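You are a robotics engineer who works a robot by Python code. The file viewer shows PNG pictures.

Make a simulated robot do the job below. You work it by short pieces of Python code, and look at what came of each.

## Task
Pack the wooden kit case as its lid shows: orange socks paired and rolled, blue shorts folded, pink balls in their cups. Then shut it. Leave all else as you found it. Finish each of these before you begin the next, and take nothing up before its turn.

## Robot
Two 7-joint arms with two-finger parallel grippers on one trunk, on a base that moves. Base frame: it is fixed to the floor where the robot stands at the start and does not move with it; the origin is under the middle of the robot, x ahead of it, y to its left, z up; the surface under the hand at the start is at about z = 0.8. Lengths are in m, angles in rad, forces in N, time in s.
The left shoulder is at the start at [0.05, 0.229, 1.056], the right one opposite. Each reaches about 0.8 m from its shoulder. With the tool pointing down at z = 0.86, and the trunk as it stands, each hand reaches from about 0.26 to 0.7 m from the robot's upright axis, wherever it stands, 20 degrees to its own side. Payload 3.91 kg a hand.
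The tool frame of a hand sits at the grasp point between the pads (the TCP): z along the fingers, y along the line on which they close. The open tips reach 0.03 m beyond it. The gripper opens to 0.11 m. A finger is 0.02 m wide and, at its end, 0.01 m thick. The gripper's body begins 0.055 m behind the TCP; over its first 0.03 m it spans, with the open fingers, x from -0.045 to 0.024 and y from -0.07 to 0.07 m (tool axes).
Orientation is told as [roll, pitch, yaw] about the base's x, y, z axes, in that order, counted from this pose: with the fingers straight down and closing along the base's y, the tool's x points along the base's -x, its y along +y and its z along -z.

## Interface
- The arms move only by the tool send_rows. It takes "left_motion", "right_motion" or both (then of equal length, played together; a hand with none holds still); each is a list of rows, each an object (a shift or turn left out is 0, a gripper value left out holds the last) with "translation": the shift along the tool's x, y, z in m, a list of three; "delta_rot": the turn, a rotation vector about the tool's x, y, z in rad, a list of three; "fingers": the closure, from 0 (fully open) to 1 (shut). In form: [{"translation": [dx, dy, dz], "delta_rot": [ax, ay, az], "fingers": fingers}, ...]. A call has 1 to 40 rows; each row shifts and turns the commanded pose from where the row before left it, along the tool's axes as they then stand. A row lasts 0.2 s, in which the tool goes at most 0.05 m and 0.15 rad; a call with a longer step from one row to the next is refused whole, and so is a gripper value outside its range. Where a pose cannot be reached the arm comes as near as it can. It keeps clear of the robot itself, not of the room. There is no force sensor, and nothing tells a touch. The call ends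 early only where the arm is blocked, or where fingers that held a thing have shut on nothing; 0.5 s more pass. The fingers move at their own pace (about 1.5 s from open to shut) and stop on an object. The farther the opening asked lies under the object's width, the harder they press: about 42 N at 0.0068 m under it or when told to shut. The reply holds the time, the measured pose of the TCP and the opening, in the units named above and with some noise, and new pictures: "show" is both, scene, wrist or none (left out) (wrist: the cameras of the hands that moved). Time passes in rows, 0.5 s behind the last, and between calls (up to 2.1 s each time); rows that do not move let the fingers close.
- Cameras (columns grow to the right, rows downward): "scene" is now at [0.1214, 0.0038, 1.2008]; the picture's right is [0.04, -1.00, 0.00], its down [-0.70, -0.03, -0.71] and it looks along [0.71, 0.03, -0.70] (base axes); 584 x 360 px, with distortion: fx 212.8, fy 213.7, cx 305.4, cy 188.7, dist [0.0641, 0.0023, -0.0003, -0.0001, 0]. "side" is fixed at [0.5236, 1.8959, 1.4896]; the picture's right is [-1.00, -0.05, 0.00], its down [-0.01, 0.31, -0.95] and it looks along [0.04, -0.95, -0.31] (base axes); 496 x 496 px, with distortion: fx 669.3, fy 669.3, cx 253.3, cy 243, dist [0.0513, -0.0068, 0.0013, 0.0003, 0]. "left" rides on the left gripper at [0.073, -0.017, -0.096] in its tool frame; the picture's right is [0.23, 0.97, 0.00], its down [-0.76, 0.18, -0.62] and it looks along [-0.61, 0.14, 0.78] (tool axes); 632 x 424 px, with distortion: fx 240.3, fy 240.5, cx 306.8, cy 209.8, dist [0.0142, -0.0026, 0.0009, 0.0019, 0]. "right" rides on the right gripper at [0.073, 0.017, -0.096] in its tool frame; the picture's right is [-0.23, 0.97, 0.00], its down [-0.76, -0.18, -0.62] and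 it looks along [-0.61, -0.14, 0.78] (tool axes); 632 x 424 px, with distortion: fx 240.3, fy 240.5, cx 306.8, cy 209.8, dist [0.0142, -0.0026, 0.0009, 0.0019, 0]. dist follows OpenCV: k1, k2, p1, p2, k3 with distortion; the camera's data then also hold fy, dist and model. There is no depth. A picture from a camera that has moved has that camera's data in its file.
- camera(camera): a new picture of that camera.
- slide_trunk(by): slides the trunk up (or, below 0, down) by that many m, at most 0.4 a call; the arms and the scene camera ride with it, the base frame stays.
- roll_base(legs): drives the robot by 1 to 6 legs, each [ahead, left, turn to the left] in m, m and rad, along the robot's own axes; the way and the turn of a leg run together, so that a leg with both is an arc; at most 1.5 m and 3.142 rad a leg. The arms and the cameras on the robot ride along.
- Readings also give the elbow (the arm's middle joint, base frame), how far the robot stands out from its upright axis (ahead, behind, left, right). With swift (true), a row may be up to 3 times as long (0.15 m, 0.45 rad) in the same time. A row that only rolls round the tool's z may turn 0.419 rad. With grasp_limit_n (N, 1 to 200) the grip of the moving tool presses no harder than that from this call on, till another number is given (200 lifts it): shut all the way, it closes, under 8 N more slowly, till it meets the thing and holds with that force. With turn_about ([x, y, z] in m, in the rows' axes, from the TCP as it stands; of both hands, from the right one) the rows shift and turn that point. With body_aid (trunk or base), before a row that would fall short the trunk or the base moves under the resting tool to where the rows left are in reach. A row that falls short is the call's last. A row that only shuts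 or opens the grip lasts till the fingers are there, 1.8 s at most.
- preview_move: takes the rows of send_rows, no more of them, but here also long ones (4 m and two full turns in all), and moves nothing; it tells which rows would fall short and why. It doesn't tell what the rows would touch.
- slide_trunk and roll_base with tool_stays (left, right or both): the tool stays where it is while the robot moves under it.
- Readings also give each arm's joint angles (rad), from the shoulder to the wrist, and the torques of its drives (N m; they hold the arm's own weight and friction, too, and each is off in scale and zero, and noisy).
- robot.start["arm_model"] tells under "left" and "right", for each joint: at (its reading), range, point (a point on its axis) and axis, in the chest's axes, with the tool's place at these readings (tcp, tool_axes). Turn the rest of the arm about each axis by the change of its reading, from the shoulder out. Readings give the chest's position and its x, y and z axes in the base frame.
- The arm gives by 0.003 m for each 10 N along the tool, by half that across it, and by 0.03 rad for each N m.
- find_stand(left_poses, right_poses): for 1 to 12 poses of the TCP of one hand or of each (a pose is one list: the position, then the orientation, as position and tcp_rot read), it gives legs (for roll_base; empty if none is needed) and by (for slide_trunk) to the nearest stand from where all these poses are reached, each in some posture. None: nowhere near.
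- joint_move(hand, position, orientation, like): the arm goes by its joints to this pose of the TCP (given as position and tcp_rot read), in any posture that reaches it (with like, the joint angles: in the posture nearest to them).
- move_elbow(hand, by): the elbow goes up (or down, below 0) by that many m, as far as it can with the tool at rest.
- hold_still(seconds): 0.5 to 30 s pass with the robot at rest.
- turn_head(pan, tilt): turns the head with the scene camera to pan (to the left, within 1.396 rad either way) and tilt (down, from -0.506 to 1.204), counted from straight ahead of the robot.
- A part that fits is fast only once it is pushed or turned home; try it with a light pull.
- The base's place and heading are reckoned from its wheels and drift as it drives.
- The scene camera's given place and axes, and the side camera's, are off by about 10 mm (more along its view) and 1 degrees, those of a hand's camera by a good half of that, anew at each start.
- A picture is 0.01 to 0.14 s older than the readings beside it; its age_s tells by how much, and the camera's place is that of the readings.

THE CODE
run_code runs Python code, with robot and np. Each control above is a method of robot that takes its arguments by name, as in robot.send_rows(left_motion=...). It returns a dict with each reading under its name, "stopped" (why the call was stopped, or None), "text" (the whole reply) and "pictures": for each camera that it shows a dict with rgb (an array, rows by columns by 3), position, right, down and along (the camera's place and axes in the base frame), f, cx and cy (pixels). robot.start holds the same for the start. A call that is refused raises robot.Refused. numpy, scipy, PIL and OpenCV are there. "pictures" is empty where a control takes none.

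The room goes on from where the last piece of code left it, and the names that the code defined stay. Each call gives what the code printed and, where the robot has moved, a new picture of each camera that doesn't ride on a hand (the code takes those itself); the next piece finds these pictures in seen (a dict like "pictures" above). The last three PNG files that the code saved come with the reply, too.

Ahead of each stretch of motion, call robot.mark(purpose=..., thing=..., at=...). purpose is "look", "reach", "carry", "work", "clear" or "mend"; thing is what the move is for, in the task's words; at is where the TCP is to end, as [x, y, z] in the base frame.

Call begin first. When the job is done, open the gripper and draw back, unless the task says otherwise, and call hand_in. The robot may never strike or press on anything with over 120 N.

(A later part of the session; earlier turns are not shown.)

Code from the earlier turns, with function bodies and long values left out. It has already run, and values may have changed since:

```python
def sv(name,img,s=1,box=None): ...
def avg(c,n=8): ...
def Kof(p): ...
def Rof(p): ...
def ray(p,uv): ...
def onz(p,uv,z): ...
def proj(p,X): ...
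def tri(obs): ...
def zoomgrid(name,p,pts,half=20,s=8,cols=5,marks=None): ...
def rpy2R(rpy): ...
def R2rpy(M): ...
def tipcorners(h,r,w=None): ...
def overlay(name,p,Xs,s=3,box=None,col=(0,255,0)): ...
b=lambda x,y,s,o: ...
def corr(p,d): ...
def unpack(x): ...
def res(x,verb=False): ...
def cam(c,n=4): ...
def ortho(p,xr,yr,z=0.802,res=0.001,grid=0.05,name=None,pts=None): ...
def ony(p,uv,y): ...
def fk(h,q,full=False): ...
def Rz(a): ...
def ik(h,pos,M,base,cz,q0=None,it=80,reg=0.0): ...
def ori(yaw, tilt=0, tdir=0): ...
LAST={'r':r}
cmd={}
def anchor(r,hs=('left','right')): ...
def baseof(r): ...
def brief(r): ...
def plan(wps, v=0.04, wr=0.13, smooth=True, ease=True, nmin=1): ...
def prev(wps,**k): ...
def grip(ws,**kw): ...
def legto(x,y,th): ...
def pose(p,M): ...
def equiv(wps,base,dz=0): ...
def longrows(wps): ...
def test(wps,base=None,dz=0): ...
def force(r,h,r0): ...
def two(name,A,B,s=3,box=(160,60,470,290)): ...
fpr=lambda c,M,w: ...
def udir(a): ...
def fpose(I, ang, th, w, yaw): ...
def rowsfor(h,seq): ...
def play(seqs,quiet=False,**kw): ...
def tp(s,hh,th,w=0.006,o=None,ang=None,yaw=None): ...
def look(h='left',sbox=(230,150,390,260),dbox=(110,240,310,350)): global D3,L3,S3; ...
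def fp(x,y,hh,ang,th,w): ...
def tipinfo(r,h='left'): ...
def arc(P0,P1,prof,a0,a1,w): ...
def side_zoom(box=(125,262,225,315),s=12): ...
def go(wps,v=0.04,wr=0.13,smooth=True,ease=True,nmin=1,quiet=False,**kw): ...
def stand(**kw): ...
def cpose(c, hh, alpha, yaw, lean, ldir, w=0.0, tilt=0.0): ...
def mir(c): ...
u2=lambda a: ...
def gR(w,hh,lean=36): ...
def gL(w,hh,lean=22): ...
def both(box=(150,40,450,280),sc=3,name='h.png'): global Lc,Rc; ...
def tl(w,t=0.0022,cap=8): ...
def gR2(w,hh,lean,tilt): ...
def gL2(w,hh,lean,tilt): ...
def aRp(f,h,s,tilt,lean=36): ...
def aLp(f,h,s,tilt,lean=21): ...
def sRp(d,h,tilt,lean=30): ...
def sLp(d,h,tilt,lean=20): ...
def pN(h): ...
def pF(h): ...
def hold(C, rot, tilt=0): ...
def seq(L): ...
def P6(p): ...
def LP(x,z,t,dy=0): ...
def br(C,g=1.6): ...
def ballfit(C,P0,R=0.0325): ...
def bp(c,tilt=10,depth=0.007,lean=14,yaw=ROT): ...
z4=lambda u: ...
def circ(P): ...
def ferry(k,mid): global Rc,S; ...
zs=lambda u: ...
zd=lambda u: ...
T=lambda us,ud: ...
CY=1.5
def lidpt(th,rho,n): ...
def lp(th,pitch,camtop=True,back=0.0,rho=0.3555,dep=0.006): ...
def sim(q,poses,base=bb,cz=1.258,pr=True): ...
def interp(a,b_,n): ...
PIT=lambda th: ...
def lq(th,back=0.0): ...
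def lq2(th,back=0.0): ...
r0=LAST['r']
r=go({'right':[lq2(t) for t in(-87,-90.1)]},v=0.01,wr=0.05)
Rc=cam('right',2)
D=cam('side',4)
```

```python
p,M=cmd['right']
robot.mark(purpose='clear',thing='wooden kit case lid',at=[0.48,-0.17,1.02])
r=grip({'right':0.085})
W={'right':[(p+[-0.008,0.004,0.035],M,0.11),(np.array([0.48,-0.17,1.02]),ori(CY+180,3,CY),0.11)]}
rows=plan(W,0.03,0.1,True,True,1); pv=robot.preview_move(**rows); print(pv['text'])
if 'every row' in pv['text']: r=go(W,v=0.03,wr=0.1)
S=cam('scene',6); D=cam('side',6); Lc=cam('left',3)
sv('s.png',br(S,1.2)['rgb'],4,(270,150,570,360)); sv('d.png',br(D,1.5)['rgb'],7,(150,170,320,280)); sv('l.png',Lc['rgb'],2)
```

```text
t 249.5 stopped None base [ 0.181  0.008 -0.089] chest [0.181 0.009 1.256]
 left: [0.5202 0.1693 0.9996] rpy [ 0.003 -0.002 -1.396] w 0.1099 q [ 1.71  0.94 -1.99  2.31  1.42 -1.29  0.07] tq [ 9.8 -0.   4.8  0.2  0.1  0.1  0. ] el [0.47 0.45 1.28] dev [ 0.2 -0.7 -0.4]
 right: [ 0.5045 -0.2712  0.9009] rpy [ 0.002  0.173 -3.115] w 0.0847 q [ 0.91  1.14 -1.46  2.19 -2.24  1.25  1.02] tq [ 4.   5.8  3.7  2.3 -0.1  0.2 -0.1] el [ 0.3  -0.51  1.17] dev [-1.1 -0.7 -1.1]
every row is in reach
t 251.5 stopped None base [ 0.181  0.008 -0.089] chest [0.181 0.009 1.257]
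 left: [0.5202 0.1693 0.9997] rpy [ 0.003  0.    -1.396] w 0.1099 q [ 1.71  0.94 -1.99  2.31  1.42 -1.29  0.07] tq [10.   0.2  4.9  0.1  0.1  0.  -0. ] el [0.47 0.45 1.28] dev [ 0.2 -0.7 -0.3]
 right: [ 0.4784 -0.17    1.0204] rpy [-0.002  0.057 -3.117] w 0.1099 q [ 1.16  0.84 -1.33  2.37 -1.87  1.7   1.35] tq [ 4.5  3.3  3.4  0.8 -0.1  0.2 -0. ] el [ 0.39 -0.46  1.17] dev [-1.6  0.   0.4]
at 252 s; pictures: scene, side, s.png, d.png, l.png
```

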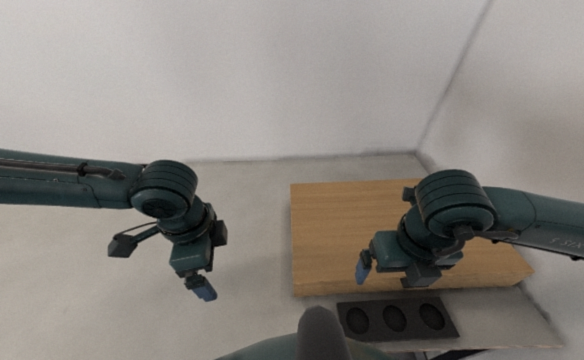

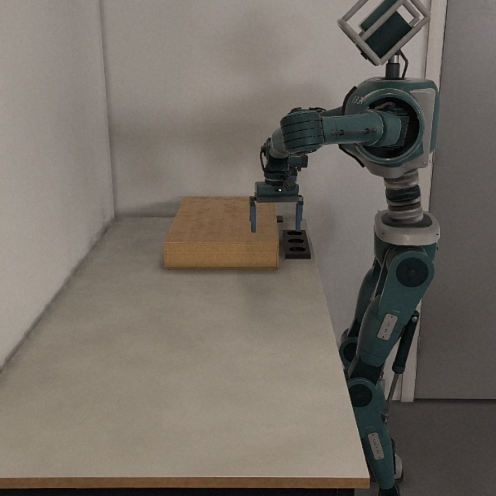

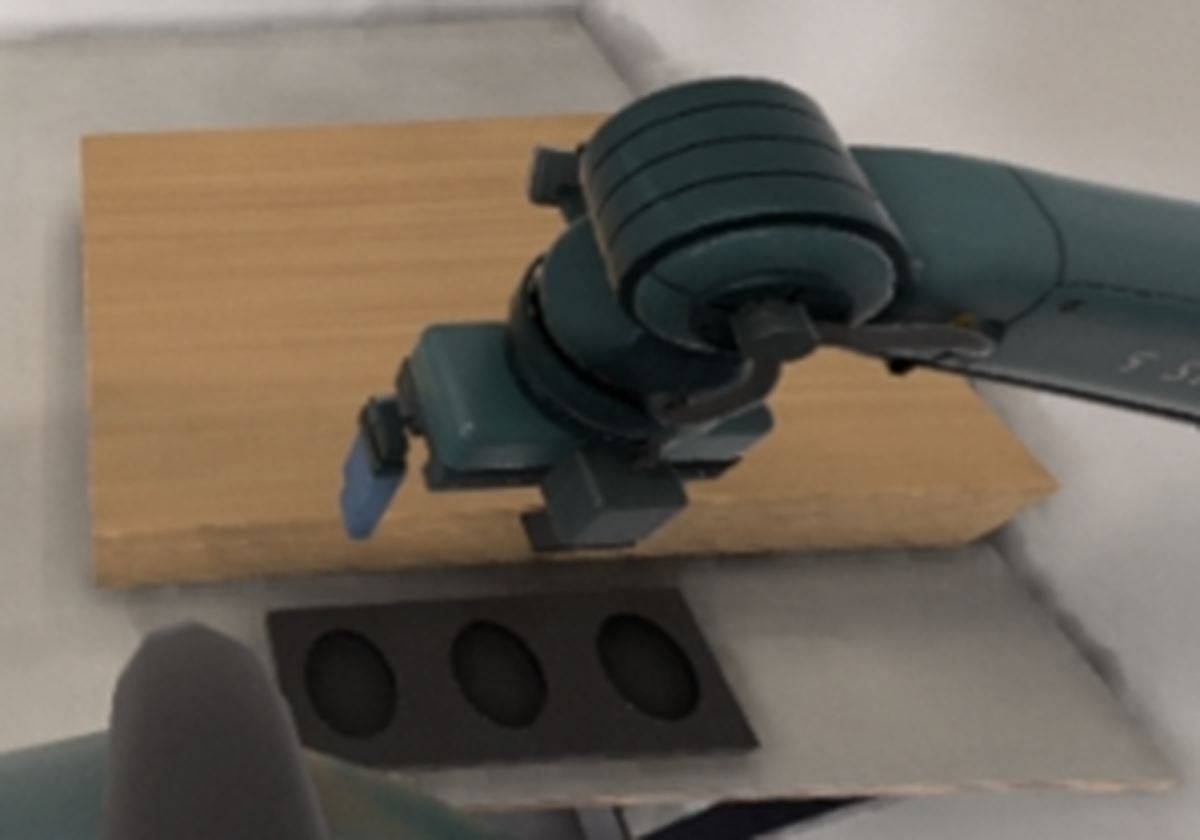

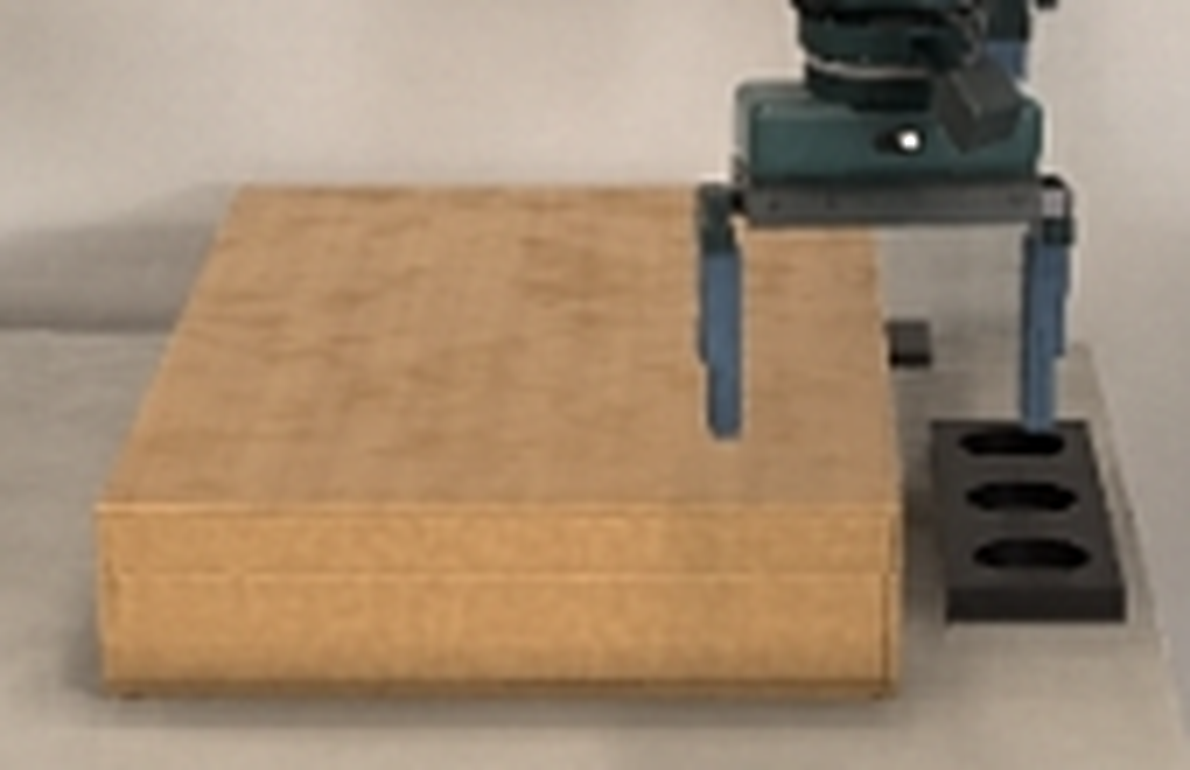

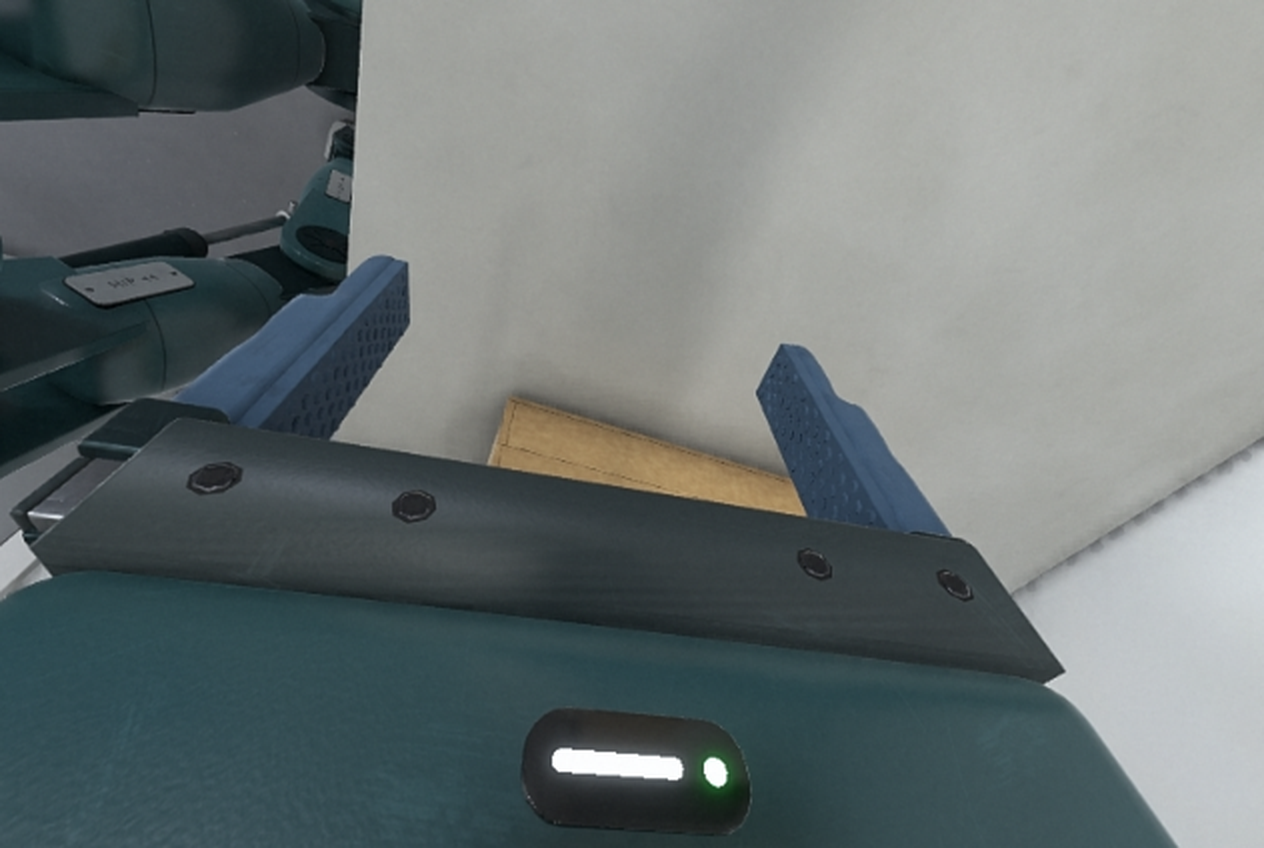

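Request:
hand_in()

```text
Handed in.
```

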